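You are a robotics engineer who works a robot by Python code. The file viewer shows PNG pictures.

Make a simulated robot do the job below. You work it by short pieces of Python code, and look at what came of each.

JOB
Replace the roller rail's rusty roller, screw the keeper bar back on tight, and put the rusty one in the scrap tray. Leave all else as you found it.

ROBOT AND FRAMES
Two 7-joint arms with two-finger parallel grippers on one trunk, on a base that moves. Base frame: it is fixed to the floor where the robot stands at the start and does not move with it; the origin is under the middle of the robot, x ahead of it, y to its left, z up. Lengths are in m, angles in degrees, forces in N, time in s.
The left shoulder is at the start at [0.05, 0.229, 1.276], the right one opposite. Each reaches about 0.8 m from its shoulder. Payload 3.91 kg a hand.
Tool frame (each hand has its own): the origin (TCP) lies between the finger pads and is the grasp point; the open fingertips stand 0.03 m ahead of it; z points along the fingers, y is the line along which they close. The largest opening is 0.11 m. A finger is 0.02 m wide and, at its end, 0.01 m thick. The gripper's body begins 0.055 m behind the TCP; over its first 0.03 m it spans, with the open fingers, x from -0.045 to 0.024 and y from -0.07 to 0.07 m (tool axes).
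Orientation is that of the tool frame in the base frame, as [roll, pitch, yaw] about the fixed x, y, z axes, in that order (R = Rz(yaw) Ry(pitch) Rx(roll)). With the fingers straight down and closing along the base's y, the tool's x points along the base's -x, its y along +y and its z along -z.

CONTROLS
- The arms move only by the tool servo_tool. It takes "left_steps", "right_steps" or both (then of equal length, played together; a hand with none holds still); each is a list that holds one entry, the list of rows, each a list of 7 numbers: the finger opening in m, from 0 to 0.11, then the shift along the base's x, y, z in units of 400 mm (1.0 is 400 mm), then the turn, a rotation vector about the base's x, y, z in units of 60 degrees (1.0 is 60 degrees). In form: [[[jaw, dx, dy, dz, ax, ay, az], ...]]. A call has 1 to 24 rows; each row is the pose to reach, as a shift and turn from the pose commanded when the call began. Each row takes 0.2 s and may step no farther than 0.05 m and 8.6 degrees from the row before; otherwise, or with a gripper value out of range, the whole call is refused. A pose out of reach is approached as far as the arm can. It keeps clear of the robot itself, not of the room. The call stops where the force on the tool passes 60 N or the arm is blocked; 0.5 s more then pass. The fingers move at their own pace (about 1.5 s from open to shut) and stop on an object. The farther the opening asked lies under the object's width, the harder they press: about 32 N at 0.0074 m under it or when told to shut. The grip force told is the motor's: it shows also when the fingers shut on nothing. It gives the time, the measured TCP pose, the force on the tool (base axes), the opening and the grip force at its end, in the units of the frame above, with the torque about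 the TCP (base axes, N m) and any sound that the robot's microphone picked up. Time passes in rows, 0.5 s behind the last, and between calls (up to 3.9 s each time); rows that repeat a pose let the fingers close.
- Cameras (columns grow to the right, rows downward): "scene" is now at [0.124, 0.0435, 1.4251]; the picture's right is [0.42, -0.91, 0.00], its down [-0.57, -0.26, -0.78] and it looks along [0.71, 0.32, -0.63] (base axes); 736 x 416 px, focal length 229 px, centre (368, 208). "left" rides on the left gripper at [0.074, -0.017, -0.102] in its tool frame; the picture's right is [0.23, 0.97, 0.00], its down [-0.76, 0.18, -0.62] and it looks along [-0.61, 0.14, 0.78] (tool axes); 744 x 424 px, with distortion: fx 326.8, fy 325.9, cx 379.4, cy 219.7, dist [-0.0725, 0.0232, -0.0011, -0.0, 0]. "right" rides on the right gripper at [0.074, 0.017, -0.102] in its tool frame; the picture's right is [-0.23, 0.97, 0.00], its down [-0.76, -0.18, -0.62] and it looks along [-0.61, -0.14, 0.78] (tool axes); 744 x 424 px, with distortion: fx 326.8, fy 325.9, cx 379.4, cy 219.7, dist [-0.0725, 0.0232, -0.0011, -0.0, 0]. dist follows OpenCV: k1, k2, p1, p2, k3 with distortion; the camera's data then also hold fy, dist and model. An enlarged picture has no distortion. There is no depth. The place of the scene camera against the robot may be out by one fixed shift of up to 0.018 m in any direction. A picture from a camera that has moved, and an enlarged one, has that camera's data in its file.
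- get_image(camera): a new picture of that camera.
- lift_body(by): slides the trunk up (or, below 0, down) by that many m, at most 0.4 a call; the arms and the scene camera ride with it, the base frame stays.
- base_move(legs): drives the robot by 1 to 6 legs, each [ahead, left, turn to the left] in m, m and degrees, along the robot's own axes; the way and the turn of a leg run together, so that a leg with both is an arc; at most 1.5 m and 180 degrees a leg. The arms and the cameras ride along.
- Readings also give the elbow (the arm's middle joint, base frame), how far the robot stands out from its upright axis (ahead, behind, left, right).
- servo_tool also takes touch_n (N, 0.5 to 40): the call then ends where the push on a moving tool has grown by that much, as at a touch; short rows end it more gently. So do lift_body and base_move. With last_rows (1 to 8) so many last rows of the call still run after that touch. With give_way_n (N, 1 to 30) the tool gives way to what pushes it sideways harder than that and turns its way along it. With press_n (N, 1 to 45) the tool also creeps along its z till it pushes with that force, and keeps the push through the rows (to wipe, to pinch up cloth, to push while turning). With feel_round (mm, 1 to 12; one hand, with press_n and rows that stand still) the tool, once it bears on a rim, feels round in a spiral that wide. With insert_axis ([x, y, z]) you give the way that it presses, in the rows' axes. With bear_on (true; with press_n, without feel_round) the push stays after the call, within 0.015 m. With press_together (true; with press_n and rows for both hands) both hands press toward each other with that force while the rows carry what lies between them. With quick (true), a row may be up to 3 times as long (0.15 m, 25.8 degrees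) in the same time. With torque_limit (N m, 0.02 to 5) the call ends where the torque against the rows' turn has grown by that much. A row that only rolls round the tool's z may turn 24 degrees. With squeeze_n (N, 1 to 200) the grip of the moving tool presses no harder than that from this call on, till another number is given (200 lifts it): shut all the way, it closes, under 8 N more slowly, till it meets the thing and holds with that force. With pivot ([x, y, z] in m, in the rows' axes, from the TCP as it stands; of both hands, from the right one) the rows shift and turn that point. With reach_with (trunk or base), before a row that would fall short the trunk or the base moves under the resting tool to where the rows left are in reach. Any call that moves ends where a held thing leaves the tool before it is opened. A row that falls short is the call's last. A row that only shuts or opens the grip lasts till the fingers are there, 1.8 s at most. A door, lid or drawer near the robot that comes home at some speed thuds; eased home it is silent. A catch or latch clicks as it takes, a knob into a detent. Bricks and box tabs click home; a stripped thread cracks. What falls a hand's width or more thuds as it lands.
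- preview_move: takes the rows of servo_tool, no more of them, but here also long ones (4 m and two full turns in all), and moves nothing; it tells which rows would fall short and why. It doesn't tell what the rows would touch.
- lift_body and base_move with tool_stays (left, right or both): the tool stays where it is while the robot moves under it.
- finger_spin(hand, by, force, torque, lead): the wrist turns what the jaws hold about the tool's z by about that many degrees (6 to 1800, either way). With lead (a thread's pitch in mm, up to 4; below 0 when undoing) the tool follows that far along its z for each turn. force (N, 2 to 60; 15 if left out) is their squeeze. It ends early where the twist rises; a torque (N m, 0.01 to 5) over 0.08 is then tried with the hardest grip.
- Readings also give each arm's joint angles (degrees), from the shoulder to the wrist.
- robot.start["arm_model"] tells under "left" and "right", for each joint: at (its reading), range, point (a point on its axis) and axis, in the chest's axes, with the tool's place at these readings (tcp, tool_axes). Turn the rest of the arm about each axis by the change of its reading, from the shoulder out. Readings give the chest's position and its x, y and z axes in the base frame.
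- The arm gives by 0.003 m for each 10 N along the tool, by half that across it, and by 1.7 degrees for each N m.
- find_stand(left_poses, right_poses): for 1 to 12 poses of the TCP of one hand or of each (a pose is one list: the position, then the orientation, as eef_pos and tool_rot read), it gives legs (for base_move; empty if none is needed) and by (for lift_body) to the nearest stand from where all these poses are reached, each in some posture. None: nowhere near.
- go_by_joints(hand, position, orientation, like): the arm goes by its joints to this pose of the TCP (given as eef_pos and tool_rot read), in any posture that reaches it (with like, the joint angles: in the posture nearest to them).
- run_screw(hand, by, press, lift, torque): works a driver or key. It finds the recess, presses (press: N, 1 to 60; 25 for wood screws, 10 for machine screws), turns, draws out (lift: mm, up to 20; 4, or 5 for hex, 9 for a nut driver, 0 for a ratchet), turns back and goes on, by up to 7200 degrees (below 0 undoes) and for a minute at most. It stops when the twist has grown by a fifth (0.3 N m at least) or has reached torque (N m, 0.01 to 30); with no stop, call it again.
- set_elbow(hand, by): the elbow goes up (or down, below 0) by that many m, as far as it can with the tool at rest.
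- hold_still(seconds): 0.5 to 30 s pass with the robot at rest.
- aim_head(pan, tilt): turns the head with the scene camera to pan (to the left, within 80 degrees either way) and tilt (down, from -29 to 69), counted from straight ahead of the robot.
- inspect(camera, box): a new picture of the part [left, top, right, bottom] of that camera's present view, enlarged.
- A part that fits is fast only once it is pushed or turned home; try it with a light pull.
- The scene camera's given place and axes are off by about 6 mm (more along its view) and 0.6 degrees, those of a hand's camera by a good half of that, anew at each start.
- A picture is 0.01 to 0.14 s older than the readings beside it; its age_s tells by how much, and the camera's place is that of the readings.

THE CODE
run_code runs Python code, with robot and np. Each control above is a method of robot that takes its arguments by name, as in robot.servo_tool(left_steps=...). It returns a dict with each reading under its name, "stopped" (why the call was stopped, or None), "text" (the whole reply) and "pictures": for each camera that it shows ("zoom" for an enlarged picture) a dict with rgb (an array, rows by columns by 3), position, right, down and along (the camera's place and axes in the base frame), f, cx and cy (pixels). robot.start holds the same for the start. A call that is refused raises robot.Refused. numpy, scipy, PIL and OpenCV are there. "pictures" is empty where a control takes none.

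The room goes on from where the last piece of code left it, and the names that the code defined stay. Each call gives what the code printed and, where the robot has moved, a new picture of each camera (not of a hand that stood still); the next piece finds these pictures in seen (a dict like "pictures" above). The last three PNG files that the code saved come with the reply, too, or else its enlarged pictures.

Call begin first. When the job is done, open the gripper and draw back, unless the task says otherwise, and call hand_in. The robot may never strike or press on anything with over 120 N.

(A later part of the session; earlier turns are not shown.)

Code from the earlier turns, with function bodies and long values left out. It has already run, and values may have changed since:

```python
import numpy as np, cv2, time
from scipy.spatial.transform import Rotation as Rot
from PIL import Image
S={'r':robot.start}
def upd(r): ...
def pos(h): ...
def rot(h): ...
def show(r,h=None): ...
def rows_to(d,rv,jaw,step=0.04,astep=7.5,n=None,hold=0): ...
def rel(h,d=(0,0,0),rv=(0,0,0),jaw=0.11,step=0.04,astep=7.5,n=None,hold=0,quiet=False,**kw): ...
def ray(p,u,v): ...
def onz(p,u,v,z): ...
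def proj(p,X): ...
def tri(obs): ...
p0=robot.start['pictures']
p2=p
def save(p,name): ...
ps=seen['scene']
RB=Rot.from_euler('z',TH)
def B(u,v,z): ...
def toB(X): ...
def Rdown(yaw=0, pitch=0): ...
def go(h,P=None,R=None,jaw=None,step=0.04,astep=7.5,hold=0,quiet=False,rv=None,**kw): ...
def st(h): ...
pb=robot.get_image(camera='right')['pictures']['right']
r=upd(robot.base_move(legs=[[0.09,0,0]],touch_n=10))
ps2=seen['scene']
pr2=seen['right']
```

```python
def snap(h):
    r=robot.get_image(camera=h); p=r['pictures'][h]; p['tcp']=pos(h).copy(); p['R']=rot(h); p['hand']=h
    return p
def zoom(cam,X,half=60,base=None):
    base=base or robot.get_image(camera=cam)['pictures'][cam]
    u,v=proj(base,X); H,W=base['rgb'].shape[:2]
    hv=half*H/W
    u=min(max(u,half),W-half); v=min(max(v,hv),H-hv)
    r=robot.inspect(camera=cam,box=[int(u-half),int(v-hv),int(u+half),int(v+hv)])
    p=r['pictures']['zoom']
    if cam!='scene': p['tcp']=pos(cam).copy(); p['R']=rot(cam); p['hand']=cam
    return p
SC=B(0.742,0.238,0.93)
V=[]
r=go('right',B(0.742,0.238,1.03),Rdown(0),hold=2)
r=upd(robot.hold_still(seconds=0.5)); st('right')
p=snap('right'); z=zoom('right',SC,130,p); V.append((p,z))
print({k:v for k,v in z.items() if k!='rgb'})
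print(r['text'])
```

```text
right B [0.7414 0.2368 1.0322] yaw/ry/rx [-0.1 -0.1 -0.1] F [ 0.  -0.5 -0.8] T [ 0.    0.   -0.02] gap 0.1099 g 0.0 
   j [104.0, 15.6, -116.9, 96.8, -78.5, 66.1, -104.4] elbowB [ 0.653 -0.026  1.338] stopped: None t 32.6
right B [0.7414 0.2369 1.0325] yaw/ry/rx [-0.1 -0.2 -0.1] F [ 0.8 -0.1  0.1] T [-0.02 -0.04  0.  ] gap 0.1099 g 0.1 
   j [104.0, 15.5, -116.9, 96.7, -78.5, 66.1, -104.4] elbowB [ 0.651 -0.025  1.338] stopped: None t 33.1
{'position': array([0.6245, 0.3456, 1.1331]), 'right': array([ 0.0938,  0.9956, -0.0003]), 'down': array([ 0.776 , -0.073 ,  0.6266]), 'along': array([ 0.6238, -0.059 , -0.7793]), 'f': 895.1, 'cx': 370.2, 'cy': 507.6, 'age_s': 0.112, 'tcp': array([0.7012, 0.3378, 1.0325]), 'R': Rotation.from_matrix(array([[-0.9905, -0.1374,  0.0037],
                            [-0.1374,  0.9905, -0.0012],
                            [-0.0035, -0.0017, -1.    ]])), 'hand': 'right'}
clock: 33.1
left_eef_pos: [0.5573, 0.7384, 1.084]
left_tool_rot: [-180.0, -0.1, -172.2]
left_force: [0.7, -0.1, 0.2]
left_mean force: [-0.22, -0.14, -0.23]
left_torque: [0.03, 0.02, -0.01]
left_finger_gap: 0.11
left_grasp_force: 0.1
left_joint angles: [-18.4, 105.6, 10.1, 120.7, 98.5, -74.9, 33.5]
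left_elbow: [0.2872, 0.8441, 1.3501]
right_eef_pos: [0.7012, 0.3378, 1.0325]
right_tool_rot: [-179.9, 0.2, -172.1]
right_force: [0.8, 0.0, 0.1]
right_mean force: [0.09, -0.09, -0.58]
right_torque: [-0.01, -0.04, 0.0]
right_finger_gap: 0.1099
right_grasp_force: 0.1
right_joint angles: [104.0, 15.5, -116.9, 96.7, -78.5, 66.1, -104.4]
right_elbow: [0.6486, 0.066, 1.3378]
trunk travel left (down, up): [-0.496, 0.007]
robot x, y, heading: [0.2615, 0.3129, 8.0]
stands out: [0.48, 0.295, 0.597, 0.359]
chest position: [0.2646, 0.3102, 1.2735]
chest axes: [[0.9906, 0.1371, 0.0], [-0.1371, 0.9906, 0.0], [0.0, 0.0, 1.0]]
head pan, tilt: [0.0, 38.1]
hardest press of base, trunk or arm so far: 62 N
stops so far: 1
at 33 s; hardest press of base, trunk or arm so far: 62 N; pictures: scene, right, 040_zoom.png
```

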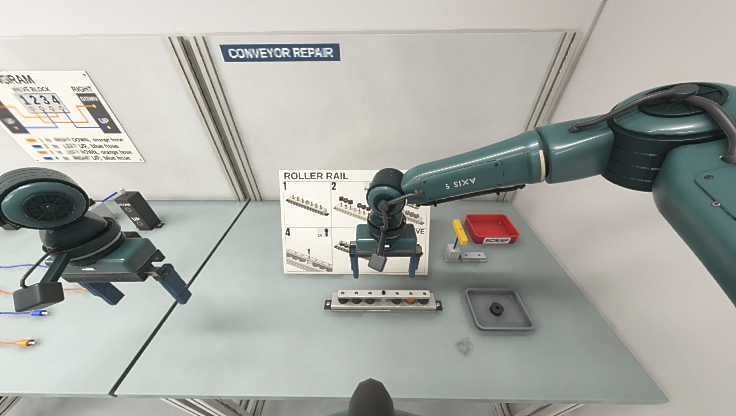

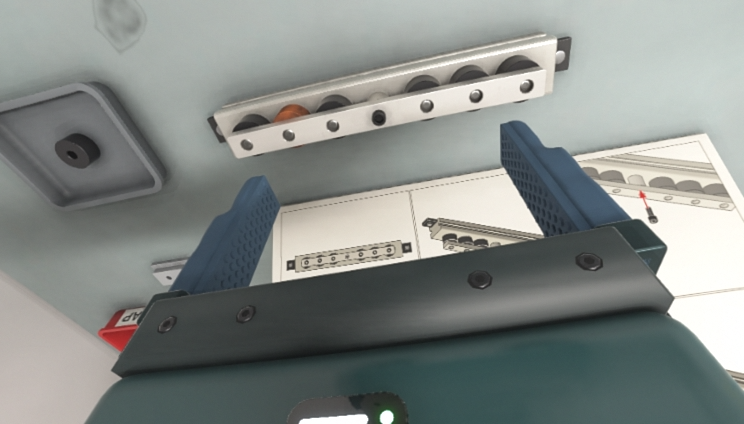

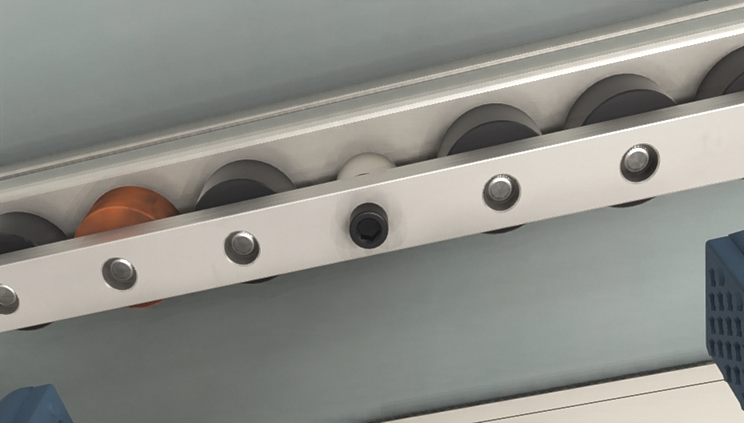

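```python
def rect(p,u0,u1,v0,v1,z,res=0.0002):
    # top view in bench frame: up = +u, left = +v
    us=np.arange(u1,u0,-res); vs=np.arange(v1,v0,-res)
    U,Vv=np.meshgrid(us,vs,indexing='ij')
    X=RB.apply(np.stack([U.ravel(),Vv.ravel(),np.full(U.size,z)],1))-np.array(p['position'])
    c=np.stack([X@p['right'],X@p['down'],X@p['along']],1)
    x=c[:,0]/c[:,2]; y=c[:,1]/c[:,2]
    if p.get('dist') is not None:
        k1,k2,p1,p2_,k3=p['dist']; r2=x*x+y*y; f=1+k1*r2+k2*r2*r2+k3*r2**3
        x,y=x*f+2*p1*x*y+p2_*(r2+2*x*x), y*f+p1*(r2+2*y*y)+2*p2_*x*y
    mx=(p['cx']+p['f']*x).reshape(U.shape).astype(np.float32); my=(p['cy']+p.get('fy',p['f'])*y).reshape(U.shape).astype(np.float32)
    return cv2.remap(np.asarray(p['rgb']).astype(np.uint8),mx,my,cv2.INTER_CUBIC)
V=[]
def view(h,P,R,X,half=185):
    go(h,P,R,quiet=True); go(h,P,R,quiet=True,hold=1); upd(robot.hold_still(seconds=0.6)); st(h)
    p=snap(h); z=zoom(h,X,half,p); return p,z
V.append(view('right',B(0.742,0.238,1.03),Rdown(0),SC))
V.append(view('right',B(0.742,0.238,1.03),Rdown(-45),SC))
V.append(view('right',B(0.742,0.238,1.05),Rdown(-90),SC))
V.append(view('right',B(0.742,0.238,1.04),Rdown(-135),SC))
V.append(view('right',B(0.742,0.238,1.03),Rdown(-180),SC))
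ims=[rect(z,0.715,0.77,0.10,0.38,0.925) for p,z in V]
Image.fromarray(np.vstack(ims)).save('rect.png')
```

```text
right B [0.7426 0.239  1.0302] yaw/ry/rx [-0.1  0.3 -0.1] F [-0.5 -0.1 -0.1] T [-0.02  0.01  0.01] gap 0.1099 g 0.1 
   j [103.6, 15.3, -116.6, 95.7, -77.9, 66.6, -105.3] elbowB [ 0.651 -0.022  1.339] stopped: None t 34.7
right B [0.7403 0.2371 1.0289] yaw/ry/rx [-44.7   0.3  -0.1] F [ 0.4 -0.7 -0.6] T [ 0.02 -0.01 -0.01] gap 0.1099 g 0.1 
   j [105.3, 14.2, -119.6, 95.9, -76.1, 63.8, -60.9] elbowB [ 0.651 -0.017  1.349] stopped: None t 37.7
right B [0.7421 0.2393 1.0515] yaw/ry/rx [-89.8   0.3  -0. ] F [0.3 0.3 0.7] T [ 0.02 -0.   -0.02] gap 0.1099 g 0.0 
   j [110.5, 13.2, -121.8, 96.3, -70.4, 62.7, -17.8] elbowB [ 0.644 -0.013  1.372] stopped: None t 40.5
right B [0.7448 0.2386 1.0419] yaw/ry/rx [-134.9    0.     0.1] F [ 0.3  0.8 -0.2] T [0.   0.   0.01] gap 0.1099 g 0.1 
   j [113.0, 10.5, -127.1, 96.0, -66.9, 57.5, 26.0] elbowB [ 0.641 -0.     1.383] stopped: None t 43.4
right B [0.7411 0.2381 1.0303] yaw/ry/rx [-180.     0.2   -0.2] F [ 0.7  0.8 -0.7] T [ 0.04 -0.02  0.01] gap 0.1099 g 0.0 
   j [112.9, 9.2, -129.3, 96.0, -66.3, 55.3, 71.0] elbowB [0.643 0.007 1.388] stopped: None t 46.6
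at 47 s; hardest press of base, trunk or arm so far: 62 N; pictures: scene, right, rect.png
```

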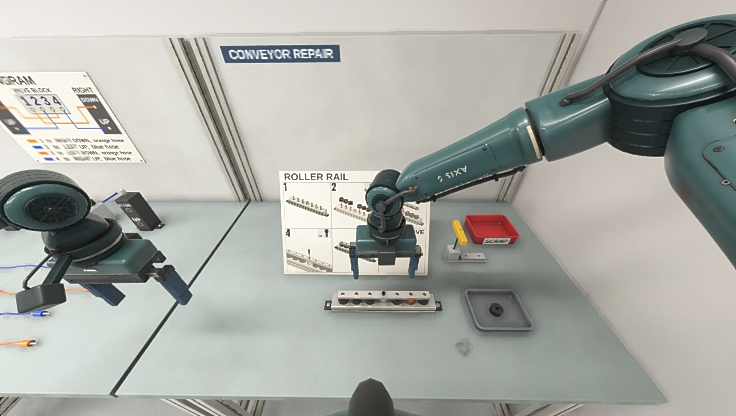

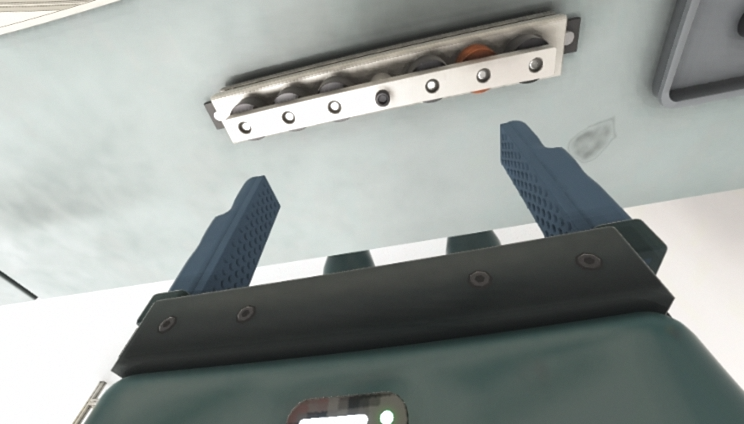

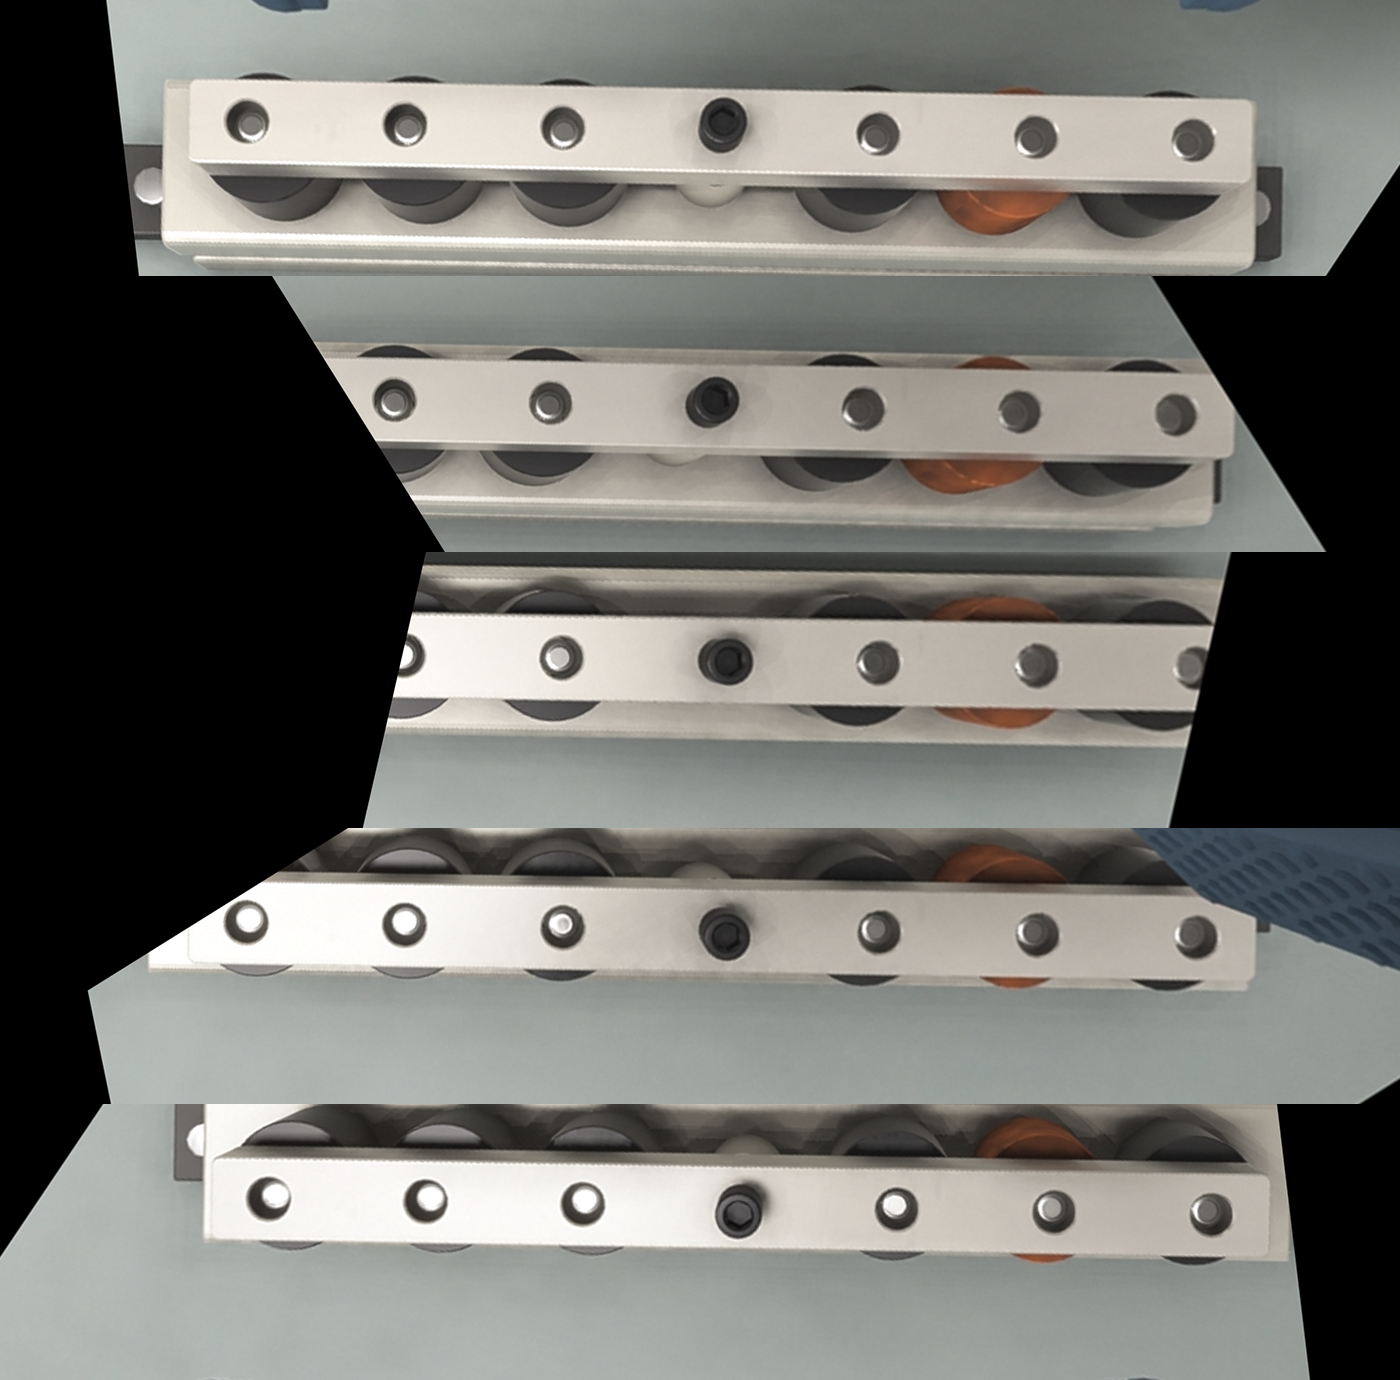

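```python
def fit_circle_dark(img,cx,cy,r0,dr=7,sign=1):
    # outer edge: dark inside, bright outside (sign=1)
    g=cv2.GaussianBlur(img.astype(np.float32).mean(2),(0,0),1.0)
    for it in range(3):
        pts=[]
        for a in np.linspace(0,2*np.pi,48,endpoint=False):
            rs=np.arange(r0-dr,r0+dr,0.25)
            xs=(cx+rs*np.cos(a)).astype(np.float32); ys=(cy+rs*np.sin(a)).astype(np.float32)
            pr=cv2.remap(g,xs[None],ys[None],cv2.INTER_LINEAR)[0]
            d=np.gradient(pr)*sign; i=np.argmax(d); pts.append((xs[i],ys[i]))
        pts=np.array(pts,float); w=np.ones(len(pts),bool)
        for k in range(4):
            A=np.c_[2*pts[w],np.ones(w.sum())]; s=np.linalg.lstsq(A,(pts[w]**2).sum(1),rcond=None)[0]
            rr=np.sqrt(s[2]+s[0]**2+s[1]**2); e=np.abs(np.hypot(*(pts-s[:2]).T)-rr); w=e<max(0.6,np.percentile(e,75))
        cx,cy,r0=s[0],s[1],rr; dr=max(3,dr*0.6)
    return cx,cy,r0,e[w].mean()
def holes(z,guessB,zz=0.925,rad=0.0043,res=0.0002):
    out=[]
    for g in guessB:
        im=rect(z,g[0]-0.012,g[0]+0.012,g[1]-0.012,g[1]+0.012,zz,res)
        if (im.sum(2)[25:-25,25:-25]==0).mean()>0.0: out.append(None); continue
        gr=im.astype(np.float32).mean(2)
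        # ring template
        R_=rad/res; yy,xx=np.mgrid[-30:31,-30:31]; rr=np.hypot(xx,yy)
        T=np.where(rr<R_-5,0,np.where(rr<R_,-1.5,np.where(rr<R_+7,1.,0))).astype(np.float32)
        m=cv2.matchTemplate(gr,T,cv2.TM_CCOEFF); iy,ix=np.unravel_index(m.argmax(),m.shape)
        cx,cy,r_,e=fit_circle_dark(im,ix+30,iy+30,R_,4)
        out.append((g[0]+0.012-cy*res,g[1]+0.012-cx*res,r_*res,e))
    return out
G=[(0.7455-0.0006*i,0.330-0.0315*i) for i in (0,1,2,4,5,6)]
for i in range(6):
    r=upd(robot.hold_still(seconds=1.0)); z=zoom('right',SC,185)
    h=holes(z,G)
    print(toB(pos('right')),r['right_tool_rot'],r['chest position'],toB(z['position']),np.round(h[2][:2],4),np.round(h[3][:2],4),z['age_s'])
for p,z in V:
    print([None if h is None else np.round(h,4).tolist() for h in holes(z,G)])
Image.new('RGB',(8,8)).save('x.png')
```

```text
[0.741  0.2381 1.0303] [179.8, 0.2, 8.0] [0.2655, 0.3106, 1.2768] [0.8151 0.2196 1.1319] [0.7501 0.2635] [0.7491 0.2007] 0.116
[0.741  0.2381 1.0303] [179.8, 0.2, 8.0] [0.2655, 0.3106, 1.2768] [0.8151 0.2196 1.1319] [0.7501 0.2634] [0.7491 0.2007] 0.113
[0.741  0.2381 1.0303] [179.8, 0.2, 8.0] [0.2655, 0.3106, 1.2768] [0.8151 0.2196 1.1319] [0.7501 0.2634] [0.7491 0.2007] 0.111
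[0.741  0.2381 1.0303] [179.8, 0.2, 8.0] [0.2655, 0.3106, 1.2768] [0.8151 0.2196 1.1319] [0.7501 0.2635] [0.7491 0.2007] 0.108
[0.741  0.2381 1.0303] [179.8, 0.2, 8.0] [0.2655, 0.3106, 1.2768] [0.8151 0.2196 1.1319] [0.7501 0.2635] [0.7491 0.2007] 0.106
[0.741  0.2381 1.0303] [179.8, 0.2, 8.0] [0.2655, 0.3106, 1.2768] [0.8151 0.2196 1.1319] [0.7501 0.2635] [0.7491 0.2007] 0.104
[[0.7457, 0.3306, 0.0043, 0.1991], [0.745, 0.299, 0.0043, 0.257], [0.7444, 0.2675, 0.0043, 0.2429], [0.7432, 0.2045, 0.0043, 0.1951], [0.7426, 0.173, 0.0042, 0.1484], [0.742, 0.1415, 0.0042, 0.2317]]
[None, [0.7452, 0.3012, 0.0043, 0.2232], [0.7446, 0.2699, 0.0043, 0.182], [0.7434, 0.2076, 0.0043, 0.2345], [0.7429, 0.1762, 0.0042, 0.1915], None]
[None, None, [0.7489, 0.2678, 0.0043, 0.203], [0.7479, 0.2045, 0.0043, 0.2823], [0.7474, 0.1727, 0.0043, 0.2174], None]
[[0.7512, 0.3308, 0.0044, 0.2437], [0.7507, 0.2992, 0.0044, 0.1872], [0.7503, 0.2676, 0.0043, 0.2349], [0.7492, 0.2043, 0.0043, 0.2809], [0.7487, 0.1726, 0.0043, 0.2674], [0.7482, 0.1409, 0.0043, 0.2735]]
[[0.7512, 0.3263, 0.0044, 0.2542], [0.7506, 0.2949, 0.0043, 0.2233], [0.7501, 0.2635, 0.0044, 0.1827], [0.7491, 0.2007, 0.0043, 0.2052], [0.7485, 0.1693, 0.0043, 0.1972], [0.748, 0.1379, 0.0043, 0.2412]]
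at 53 s; hardest press of base, trunk or arm so far: 62 N; pictures: scene, x.png
```

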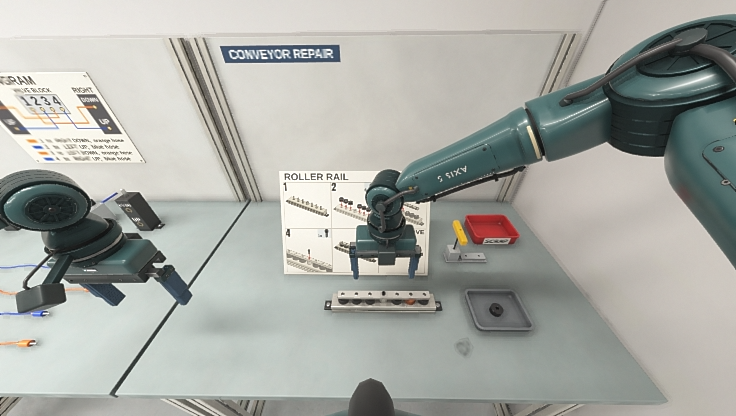

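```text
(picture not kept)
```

```python
zref=zoom('right',SC,185)
def cmpz(z):
    q=dict(z); 
    for k in ('position','right','down','along'): q[k]=zref[k]
    h=holes(q,G); h2=holes(z,G)
    return np.mean([x[:2] for x in h if x],0), np.mean([x[:2] for x in h2 if x],0), h[0][1]-h[5][1], h2[0][1]-h2[5][1]
for d in [(0.01,0,0),(0,0.01,0),(0,0,0.01),(-0.01,0,0),(0,-0.01,0),(0,0,0.02),(0,0,0),(0,0,0)]:
    rel('right',d,quiet=True); r=rel('right',-np.array(d),quiet=True,hold=2); r1=toB(pos('right')); r=upd(robot.hold_still(seconds=0.6))
    z=zoom('right',SC,185); a,b,c,e=cmpz(z)
    print(r1,toB(pos('right')),r['right_tool_rot'],r['chest position'],'fixedcam',a,'readcam',b,round(c,4),round(e,4))
Image.new('RGB',(8,8)).save('x.png')
```

```text
[0.7414 0.2374 1.0298] [0.7415 0.2374 1.0299] [179.8, 0.2, 8.0] [0.2655, 0.3106, 1.2768] fixedcam [0.7491 0.2321] readcam [0.7494 0.2327] 0.1891 0.1882
[0.7409 0.2386 1.0318] [0.7409 0.2385 1.0318] [179.8, 0.2, 8.0] [0.2655, 0.3106, 1.2768] fixedcam [0.7506 0.2319] readcam [0.7504 0.2332] 0.188 0.1876
[0.7398 0.2371 1.0307] [0.7395 0.2373 1.0305] [179.8, 0.2, 8.0] [0.2655, 0.3106, 1.2768] fixedcam [0.7501 0.2319] readcam [0.7505 0.2333] 0.1883 0.1876
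[0.7419 0.2379 1.031 ] [0.7417 0.2379 1.0309] [179.8, 0.2, 8.0] [0.2655, 0.3106, 1.2768] fixedcam [0.7491 0.2319] readcam [0.7487 0.2328] 0.1887 0.1885
[0.7416 0.2389 1.0299] [0.7416 0.2391 1.03  ] [179.8, 0.2, 8.0] [0.2655, 0.3107, 1.2768] fixedcam [0.7494 0.2314] readcam [0.7487 0.2329] 0.1887 0.1885
[0.7406 0.2391 1.0296] [0.7406 0.2391 1.0298] [179.8, 0.2, 8.0] [0.2655, 0.3106, 1.2768] fixedcam [0.7508 0.2313] readcam [0.7486 0.2325] 0.1881 0.188
[0.7406 0.239  1.0298] [0.7406 0.239  1.0298] [179.8, 0.2, 8.0] [0.2655, 0.3106, 1.2768] fixedcam [0.7508 0.2313] readcam [0.7486 0.2325] 0.1881 0.188
[0.7406 0.239  1.0298] [0.7406 0.239  1.0298] [179.8, 0.2, 8.0] [0.2655, 0.3106, 1.2768] fixedcam [0.7508 0.2313] readcam [0.7486 0.2325] 0.1881 0.188
at 68 s; hardest press of base, trunk or arm so far: 62 N; pictures: scene, x.png
```

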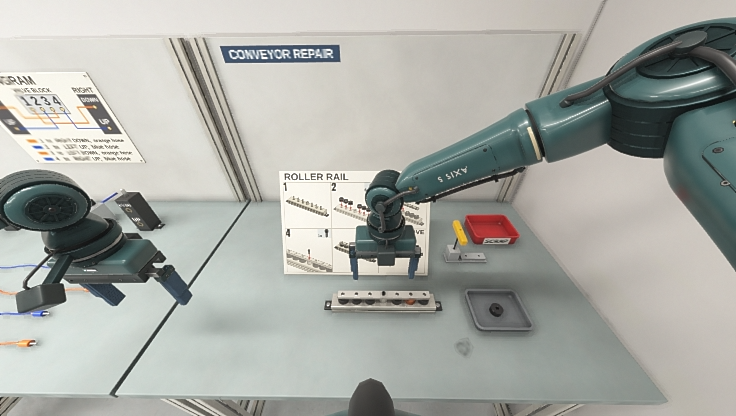

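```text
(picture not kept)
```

```python
CMD={}
def cgo(h,P=None,R=None,jaw=None,quiet=False,**kw):
    # dead-reckoned move: deltas from the last commanded pose
    if h not in CMD: CMD[h]=[pos(h).copy(),rot(h)]
    P0,R0=CMD[h]
    P=P0 if P is None else np.array(P,float); R=R0 if R is None else R
    rv=(R*R0.inv()).as_rotvec(degrees=True)
    r=go(h,pos(h)+(P-P0),rv=rv,jaw=jaw,quiet=True,**kw)
    if r['stopped']: CMD[h]=[pos(h).copy(),rot(h)]
    else: CMD[h]=[P.copy(),R]
    if not quiet: st(h)
    return r
CMD['right']=[B(0.741,0.2383,1.0303),rot('right')]
def view(h,P,R,X,half=185,quiet=True):
    cgo(h,P,R,quiet=True,hold=2); upd(robot.hold_still(seconds=0.5))
    p=snap(h); z=zoom(h,X,half,p); z['cmd']=(CMD[h][0].copy(),CMD[h][1])
    print('err',np.round(toB(pos(h)-CMD[h][0])*1000,1),np.round((rot(h)*CMD[h][1].inv()).as_rotvec(degrees=True),2),S['r']['stopped'],S['r'][h+'_joint angles'])
    return p,z
for P,R in [((0.745,0.236,0.99),Rdown(-180)),((0.745,0.236,0.99),Rdown(-135)),((0.745,0.236,0.99),Rdown(-90)),((0.745,0.236,1.0),Rdown(-90,20)),((0.745,0.236,0.99),Rdown(-45)),
            ((0.745,0.236,0.99),Rdown(0)),((0.735,0.236,1.0),Rdown(0,20)),((0.745,0.236,0.99),Rdown(45)),((0.745,0.236,1.08),Rdown(45)),((0.745,0.236,1.10),Rdown(0)),((0.70,0.236,1.02),Rdown(0))]:
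    V.append(view('right',B(*P),R,SC,230))
Image.new('RGB',(8,8)).save('x.png')
```

```text
err [-0.9  0.5  0.4] [ 0.33 -0.16  0.1 ] None [106.5, 9.6, -129.1, 94.1, -73.1, 53.8, 73.1]
err [-0.6  0.1 -0.1] [0.28 0.04 0.  ] None [103.3, 12.0, -124.8, 93.9, -77.0, 57.7, 29.0]
err [ 0.6 -1.2 -0.4] [0.07 0.21 0.2 ] None [101.2, 13.1, -122.0, 93.5, -79.2, 60.3, -15.9]
err [1.5 0.9 0.1] [0.16 0.33 0.2 ] None [108.4, 10.9, -128.8, 107.7, -105.4, 53.4, 12.1]
err [-1.1  0.1 -0.4] [-0.04  0.28  0.4 ] None [102.8, 12.2, -123.8, 93.5, -77.2, 59.0, -61.7]
err [-0.7 -1.3  0.8] [-0.14  0.28  0.2 ] None [100.7, 13.5, -121.2, 93.8, -80.0, 61.3, -105.5]
err [ 0.7 -0.9 -0.6] [-0.24  0.37  0.03] None [107.5, 11.7, -127.3, 109.7, -107.0, 55.8, -76.3]
err [ 0.6 -1.2 -0.1] [-0.24  0.18  0.1 ] None [101.7, 12.7, -122.6, 93.5, -78.7, 60.1, -150.8]
err [0.5 0.8 0.4] [-0.24  0.18  0.1 ] None [110.8, 15.8, -116.9, 96.3, -70.8, 68.4, -153.2]
err [0.8 0.3 1.9] [-0.03  0.2   0.5 ] None [115.9, 14.6, -119.7, 96.2, -65.2, 67.0, -110.7]
err [-1.5 -1.1 -0.3] [-0.03  0.2   0.5 ] None [111.5, 12.2, -126.5, 105.4, -74.6, 55.4, -99.1]
at 91 s; hardest press of base, trunk or arm so far: 62 N; pictures: scene, right, x.png
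```

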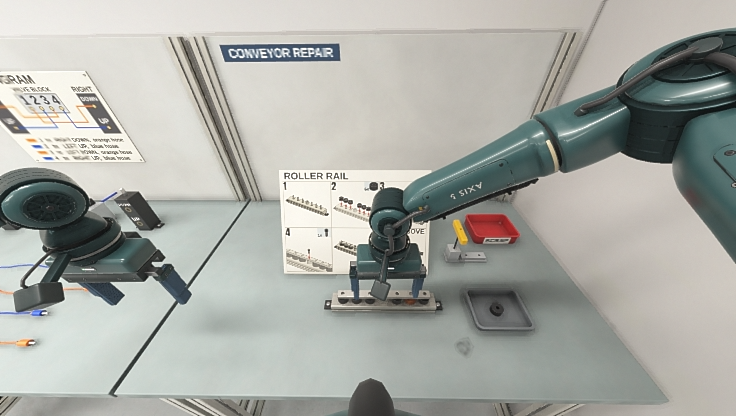

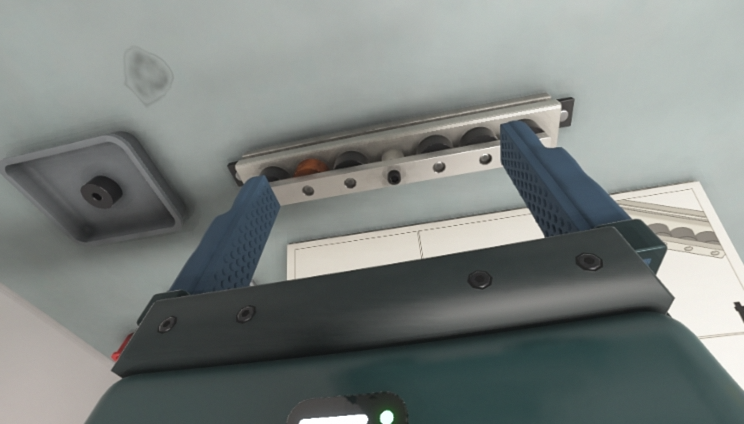

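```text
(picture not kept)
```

```python
from scipy.optimize import least_squares
def camR(p): return Rot.from_matrix(np.c_[p['right'],p['down'],p['along']])
def nominal(Vs):
    ts=np.array([z['R'].inv().apply(z['position']-z['tcp']) for p,z in Vs]); Rs=Rot.concatenate([z['R'].inv()*camR(z) for p,z in Vs])
    return ts.mean(0),Rs.mean(),ts.std(0),(Rs*Rs.mean().inv()).as_rotvec(degrees=True).std(0)
tn,Rn,s1,s2=nominal(V); print(tn,Rn.as_matrix().T,s1,s2)
IDX=np.array([3,2,1,-1,-2,-3])
def bundle(Vs,tn,Rn,G):
    obs=[]
    for k,(p,z) in enumerate(Vs):
        for i,h in enumerate(holes(z,G)):
            if h is not None and h[3]<0.45 and abs(h[2]-0.0043)<0.0003: obs.append((k,i,proj(z,B(h[0],h[1],0.925))))
    n=len(Vs)
    def res(x):
        t=tn+x[:3]; Rm=Rn*Rot.from_rotvec(x[3:6]); c=x[6:9]; a=x[9]; pit=x[10]
        pts=[B(c[0]-np.sin(a)*pit*i,c[1]+np.cos(a)*pit*i,c[2]) for i in IDX]
        out=[];cams=[]
        for k,(p,z) in enumerate(Vs):
            d=x[11+6*k:17+6*k]
            Rt=Rot.from_rotvec(d[3:])*z['R']; Pt=z['tcp']+d[:3]
            cams.append((Pt+Rt.apply(t),(Rt*Rm).as_matrix()))
            out+=list(d[:3]/0.0007)+list(d[3:]/np.radians(0.1))
            out+=list((Pt+Rt.apply(tn)-z['position'])/0.0007)
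        for k,i,uv in obs:
            z=Vs[k][1]; c_=cams[k][1].T@(pts[i]-cams[k][0])
            out+=list((np.array([z['cx']+z['f']*c_[0]/c_[2],z['cy']+z['f']*c_[1]/c_[2]])-uv)/0.4)
        out+=list(x[:3]/0.003)+list(x[3:6]/np.radians(0.4))
        return np.array(out)
    x0=np.zeros(11+6*n); x0[6:11]=[0.747,0.235,0.925,-0.02,0.0315]
    s=least_squares(res,x0,x_scale=1e-3)
    cov=np.linalg.inv(s.jac.T@s.jac); sd=np.sqrt(np.diag(cov))
    print('n obs',len(obs),'rms',np.sqrt(np.mean(s.fun**2)),'pix rms',0.4*np.sqrt(np.mean(s.fun[9*n:-6]**2)))
    print('dt mm',s.x[:3]*1000,sd[:3]*1000,'drot',np.degrees(s.x[3:6]),np.degrees(sd[3:6]))
    print('centre',s.x[6:9],sd[6:9],'ang',np.degrees(s.x[9]),'pitch',s.x[10],sd[10])
    print(np.round(s.x[11:].reshape(-1,6)*[1000,1000,1000,57.3,57.3,57.3],2))
    return tn+s.x[:3],Rn*Rot.from_rotvec(s.x[3:6]),s.x
tR,RR,xb=bundle(V,tn,Rn,G)
```

```text
[ 0.074   0.0173 -0.1011] [[-0.2278  0.9737 -0.0003]
 [-0.7614 -0.1783 -0.6232]
 [-0.6069 -0.1418  0.782 ]] [0.0012 0.0009 0.0009] [0.0458 0.0594 0.0653]
n obs 80 rms 0.5345302139834716 pix rms 0.08170654188927688
dt mm [ 1.2496  0.2508 -6.0489] [0.4857 0.5147 1.2222] drot [ 0.0958 -0.148  -0.073 ] [0.1001 0.1847 0.2108]
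centre [0.747  0.2345 0.9156] [0.0002 0.0002 0.0012] ang -0.9876134553417844 pitch 0.03368108899142077 0.00013911951874520076
[[ 0.06 -0.55  0.88  0.    0.03  0.02]
 [ 0.19  0.42  0.8  -0.   -0.05  0.01]
 [-0.15 -0.78  0.12  0.06  0.05  0.01]
 [-1.54 -0.07 -0.85 -0.01  0.04 -0.04]
 [-0.21 -0.55  0.47  0.04 -0.    0.  ]
 [ 0.17 -0.45 -0.18 -0.04 -0.04 -0.04]
 [ 0.16 -0.45 -0.14  0.04 -0.    0.04]
 [-0.61  1.28  0.06  0.03 -0.05  0.04]
 [-0.93 -1.05  0.32 -0.04  0.    0.01]
 [ 1.23 -0.21 -0.32  0.02 -0.02  0.04]
 [-0.13  0.32 -0.57  0.02 -0.13 -0.  ]
 [-0.9   0.22  0.06  0.02  0.01  0.06]
 [-0.94  0.58 -0.34  0.04  0.03 -0.01]
 [-0.34 -1.47 -0.15 -0.07 -0.03 -0.06]
 [-0.58 -0.73 -0.73 -0.02 -0.   -0.03]
 [ 0.2   0.43  0.1  -0.03  0.01 -0.06]]
at 91 s; hardest press of base, trunk or arm so far: 62 N; pictures: none, as the robot has not moved
```

```python
CAL={'right':(tR,RR)}
def toolcam(p,h=None):
    # camera in the tool frame
    t,Rm=CAL[h or p['hand']]; q=dict(p); M=Rm.as_matrix(); q['position']=t; q['right'],q['down'],q['along']=M[:,0],M[:,1],M[:,2]; return q
def fix(p,P=None,R=None):
    t,Rm=CAL[p['hand']]; P=p['tcp'] if P is None else P; R=p['R'] if R is None else R
    q=dict(p); M=(R*Rm).as_matrix(); q['position']=P+R.apply(t); q['right'],q['down'],q['along']=M[:,0],M[:,1],M[:,2]; return q
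def zbox(h,box):
    p=robot.inspect(camera=h,box=[int(b) for b in box])['pictures']['zoom']
    if h!='scene': p['tcp']=pos(h).copy(); p['R']=rot(h); p['hand']=h
    return p
def mark(p,pts,img=None,col=(255,0,0),r=4):
    img=np.ascontiguousarray(np.asarray(p['rgb']).astype(np.uint8)).copy() if img is None else img
    for X in pts:
        u,v=proj(p,X); cv2.drawMarker(img,(int(round(u)),int(round(v))),col,cv2.MARKER_CROSS,2*r+1,1)
    return img
cgo('right',B(0.66,0.20,1.03),Rdown(0))
ims=[]
FZ={}
for jw in (0.06,0.02,0.0):
    cgo('right',jaw=jw,hold=6,quiet=True); g=S['r']['right_finger_gap']; print(g)
    z=zbox('right',[290,110,490,224]); FZ[jw]=z
    ims.append(mark(toolcam(z),[(sx*0.01,sy*g/2,0.03) for sx in(-1,1) for sy in (-1,1)]+[(0,0,0),(0,0,0.03)]))
Image.fromarray(np.vstack(ims)).save('f.png')
```

```text
right B [0.6601 0.1997 1.0296] yaw/ry/rx [0.4 0.1 0.1] F [-0.2 -0.1 -0.9] T [ 0.01  0.03 -0.02] gap 0.1099 g 0.0 
   j [116.4, 18.0, -129.6, 118.0, -78.5, 52.4, -93.4] elbowB [ 0.63 -0.04  1.4 ] stopped: None t 91.7
0.0599
0.0198
0.0
at 98 s; hardest press of base, trunk or arm so far: 62 N; pictures: scene, right, f.png
```

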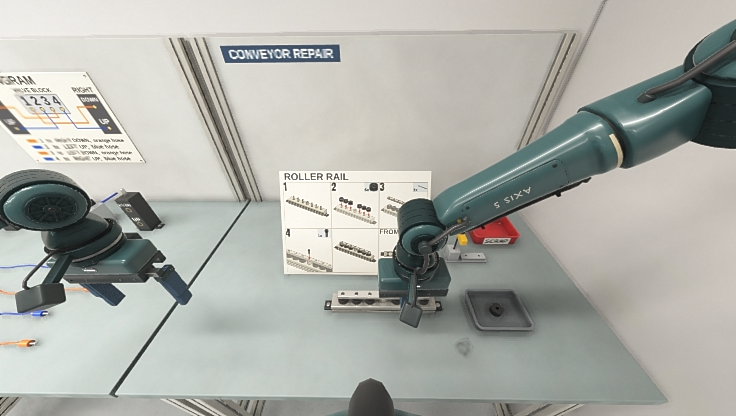

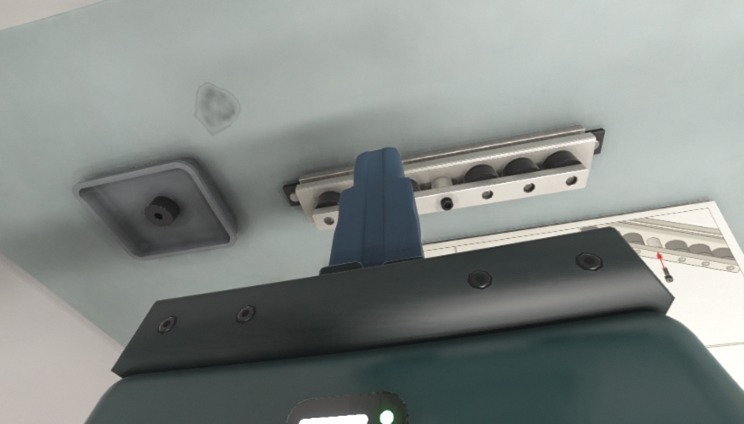

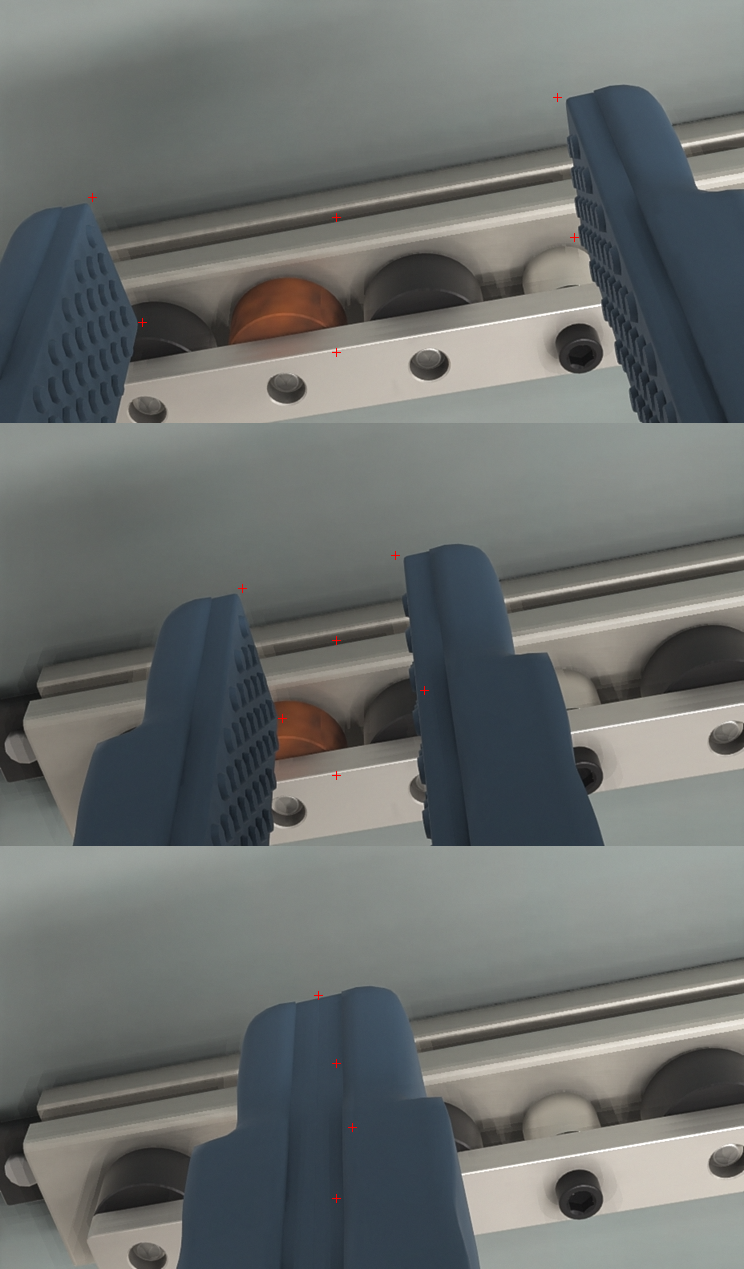

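```python
def view(h,P,R,X,half=185,jaw=None):
    r=cgo(h,P,R,jaw=jaw,quiet=True,hold=2); upd(robot.hold_still(seconds=0.5))
    p=snap(h); z=zoom(h,X,half,p); z['cmd']=p['cmd']=(CMD[h][0].copy(),CMD[h][1])
    print('err',np.round(toB(pos(h)-CMD[h][0])*1000,1),np.round((rot(h)*CMD[h][1].inv()).as_rotvec(degrees=True),2),r['stopped'],S['r'][h+'_joint angles'],'elbow',np.round(toB(S['r'][h+'_elbow']),3))
    return p,z
def best(p):
    # blend commanded and read pose
    if 'cmd' in p: return fix(p,0.5*(p['tcp']+p['cmd'][0]),p['R'])
    return fix(p)
KEY=B(0.915,0.012,0.93)
cgo('right',B(0.70,0.10,1.07),Rdown(0),jaw=0.11)
K1=view('right',B(0.76,0.0,1.07),Rdown(0),KEY,110)
K2=view('right',B(0.86,-0.01,1.08),Rdown(0),KEY,110)
Image.fromarray(np.vstack([K1[0]['rgb'],K1[1]['rgb'],K2[1]['rgb']]).astype(np.uint8)).save('k.png')
```

```text
right B [0.7002 0.1007 1.0703] yaw/ry/rx [ 0.1  0.2 -0. ] F [-1.1 -0.4  0.2] T [-0.03 -0.04  0.01] gap 0.0706 g 0.7 
   j [118.5, 40.0, -127.2, 117.4, -77.6, 65.0, -112.6] elbowB [ 0.578 -0.145  1.384] stopped: None t 99.1
err [-0.6  0.1 -0.9] [-0.13  0.18  0.2 ] None [112.4, 52.3, -122.7, 103.8, -79.9, 73.0, -134.3] elbow [ 0.546 -0.193  1.346]
err [-1.6 -3.5 -0.7] [-0.1  -0.01  0.2 ] None [105.6, 40.0, -117.5, 75.5, -73.8, 76.8, -149.6] elbow [ 0.599 -0.144  1.337]
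at 103 s; hardest press of base, trunk or arm so far: 62 N; pictures: scene, right, k.png
```

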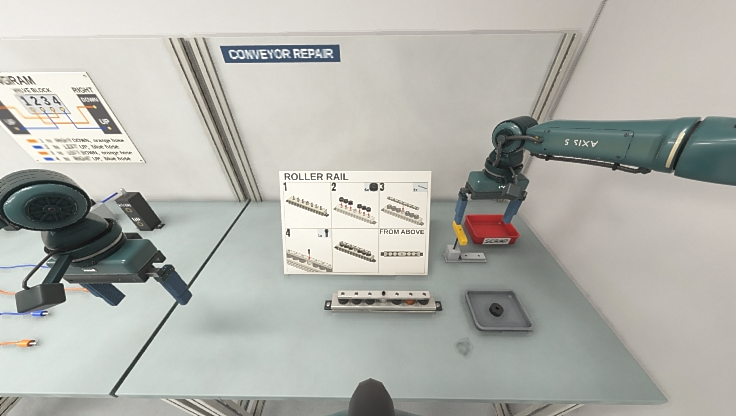

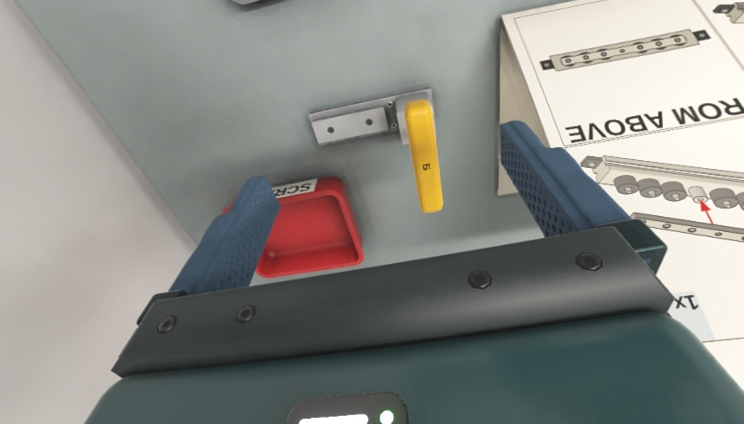

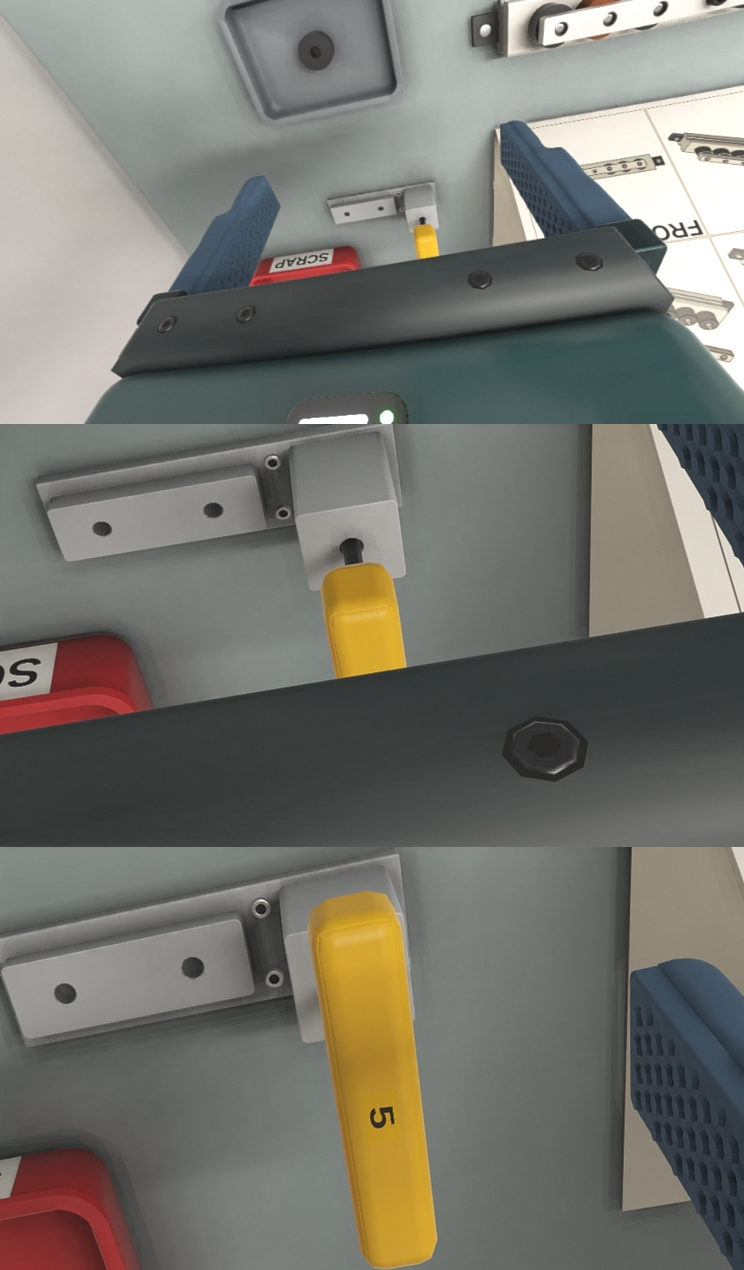

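```python
K3=view('right',B(0.875,-0.075,1.05),Rdown(-20),B(0.915,0.012,0.935),130)
K4=view('right',B(0.915,0.0,1.07),Rdown(-10),B(0.915,0.012,0.95),130)
Image.fromarray(np.vstack([K3[1]['rgb'],K4[1]['rgb']]).astype(np.uint8)).save('k.png')
a,b=best(K1[1]),best(K2[1])
for n,o in dict(h1=[(a,102,528-424),(b,65,993-847)],h2=[(a,213,510-424),(b,193,968-847)],s1=[(a,272,462-424),(b,261,908-847)],s2=[(a,283,513-424),(b,273,978-847)]).items():
    X,e=tri(o);print(n,toB(X),np.round(e,4))
```

```text
err [-2.  -0.1  1.2] [-0.06  0.22  0.4 ] None [101.0, 41.9, -118.3, 65.3, -73.2, 75.0, -141.4] elbow [ 0.596 -0.153  1.313]
err [ 1.9 -2.4 -0.5] [0.01 0.3  0.3 ] None [99.5, 28.0, -116.4, 52.6, -69.6, 78.5, -149.8] elbow [ 0.634 -0.086  1.316]
h1 [ 0.9028 -0.0739  0.8708] [0.0002 0.0002]
h2 [ 0.904  -0.0337  0.8704] [0.0003 0.0003]
s1 [ 0.8932 -0.0102  0.8636] [0.0003 0.0003]
s2 [ 0.9148 -0.0107  0.8648] [0.0005 0.0005]
at 106 s; hardest press of base, trunk or arm so far: 62 N; pictures: scene, right, k.png
```

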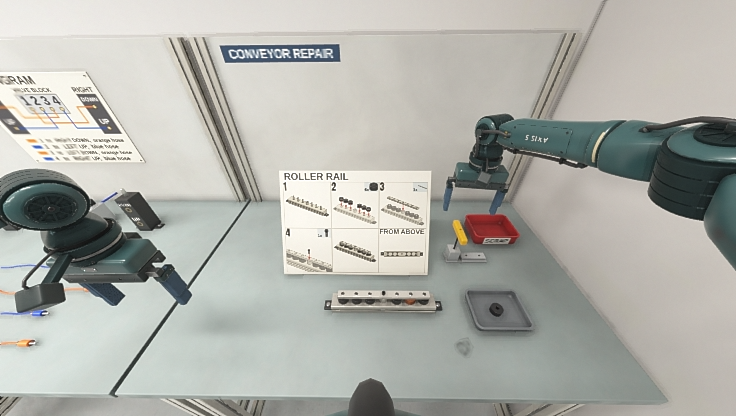

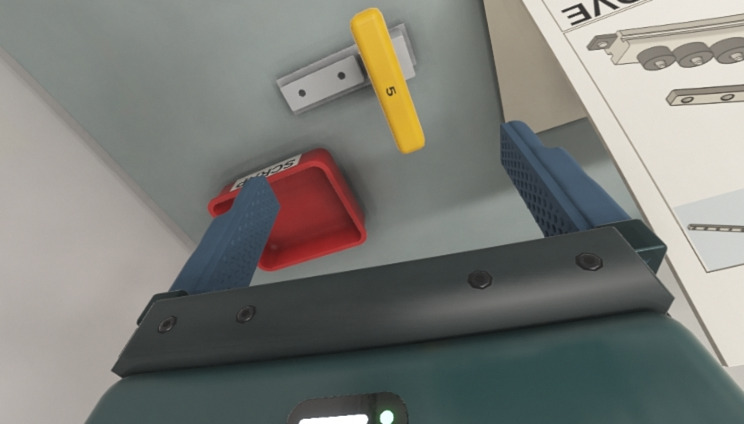

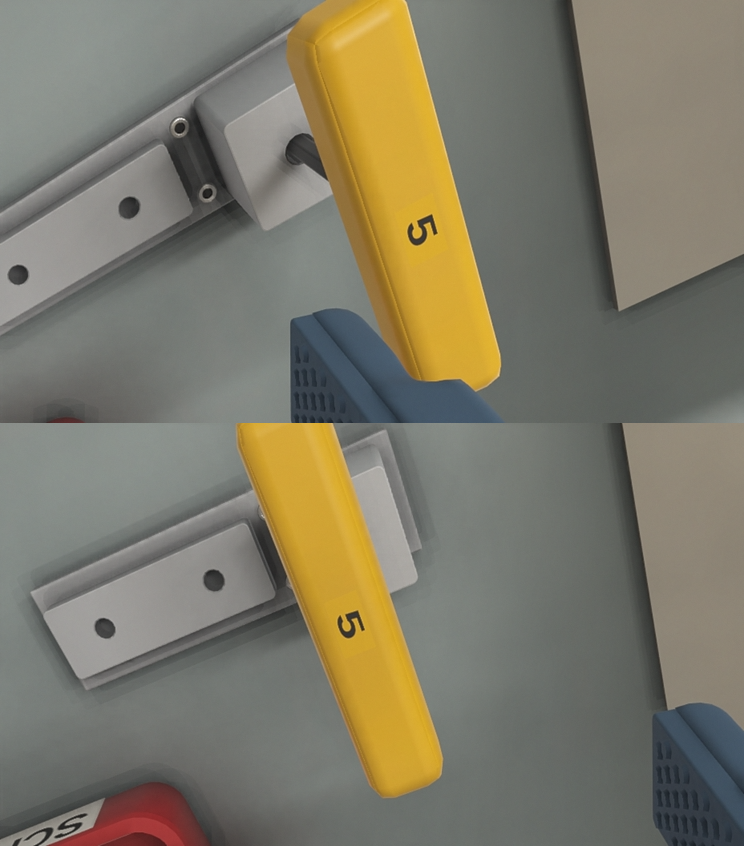

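```python
c,d=best(K3[1]),best(K4[1])
for n,o in dict(five=[(b,382,1117-847),(c,422,231),(d,351,624-423)],hole=[(a,351,547-424),(c,301,149)],h2=[(a,213,510-424),(b,193,968-847),(c,129,207),(d,213,580-423)],h1=[(a,102,528-424),(b,65,993-847),(c,18,274),(d,105,628-423)],
   cardcorner=[(b,623,1210-847),(c,618,310)]).items():
    X,e=tri(o);print(n,toB(X),np.round(e,4))
zt=toB(tri([(b,382,1117-847),(c,422,231),(d,351,624-423)])[0])[2]
ims=[rect(best(K),0.85,0.97,-0.025,0.045,zt-0.003,0.0002) for K in (K2[1],K3[1],K4[1],K4[0])]
Image.fromarray(np.hstack(ims)).save('k.png')
```

```text
five [0.8993 0.0119 0.9867] [0.0008 0.0006 0.0004]
hole [0.9014 0.0119 0.9072] [0.0003 0.0003]
h2 [ 0.9015 -0.0332  0.874 ] [0.0003 0.0011 0.001  0.0002]
h1 [ 0.901  -0.0732  0.8732] [0.0003 0.0008 0.001  0.0002]
cardcorner [1.0249 0.0933 0.8672] [0.0007 0.0007]
at 106 s; hardest press of base, trunk or arm so far: 62 N; pictures: k.png
```

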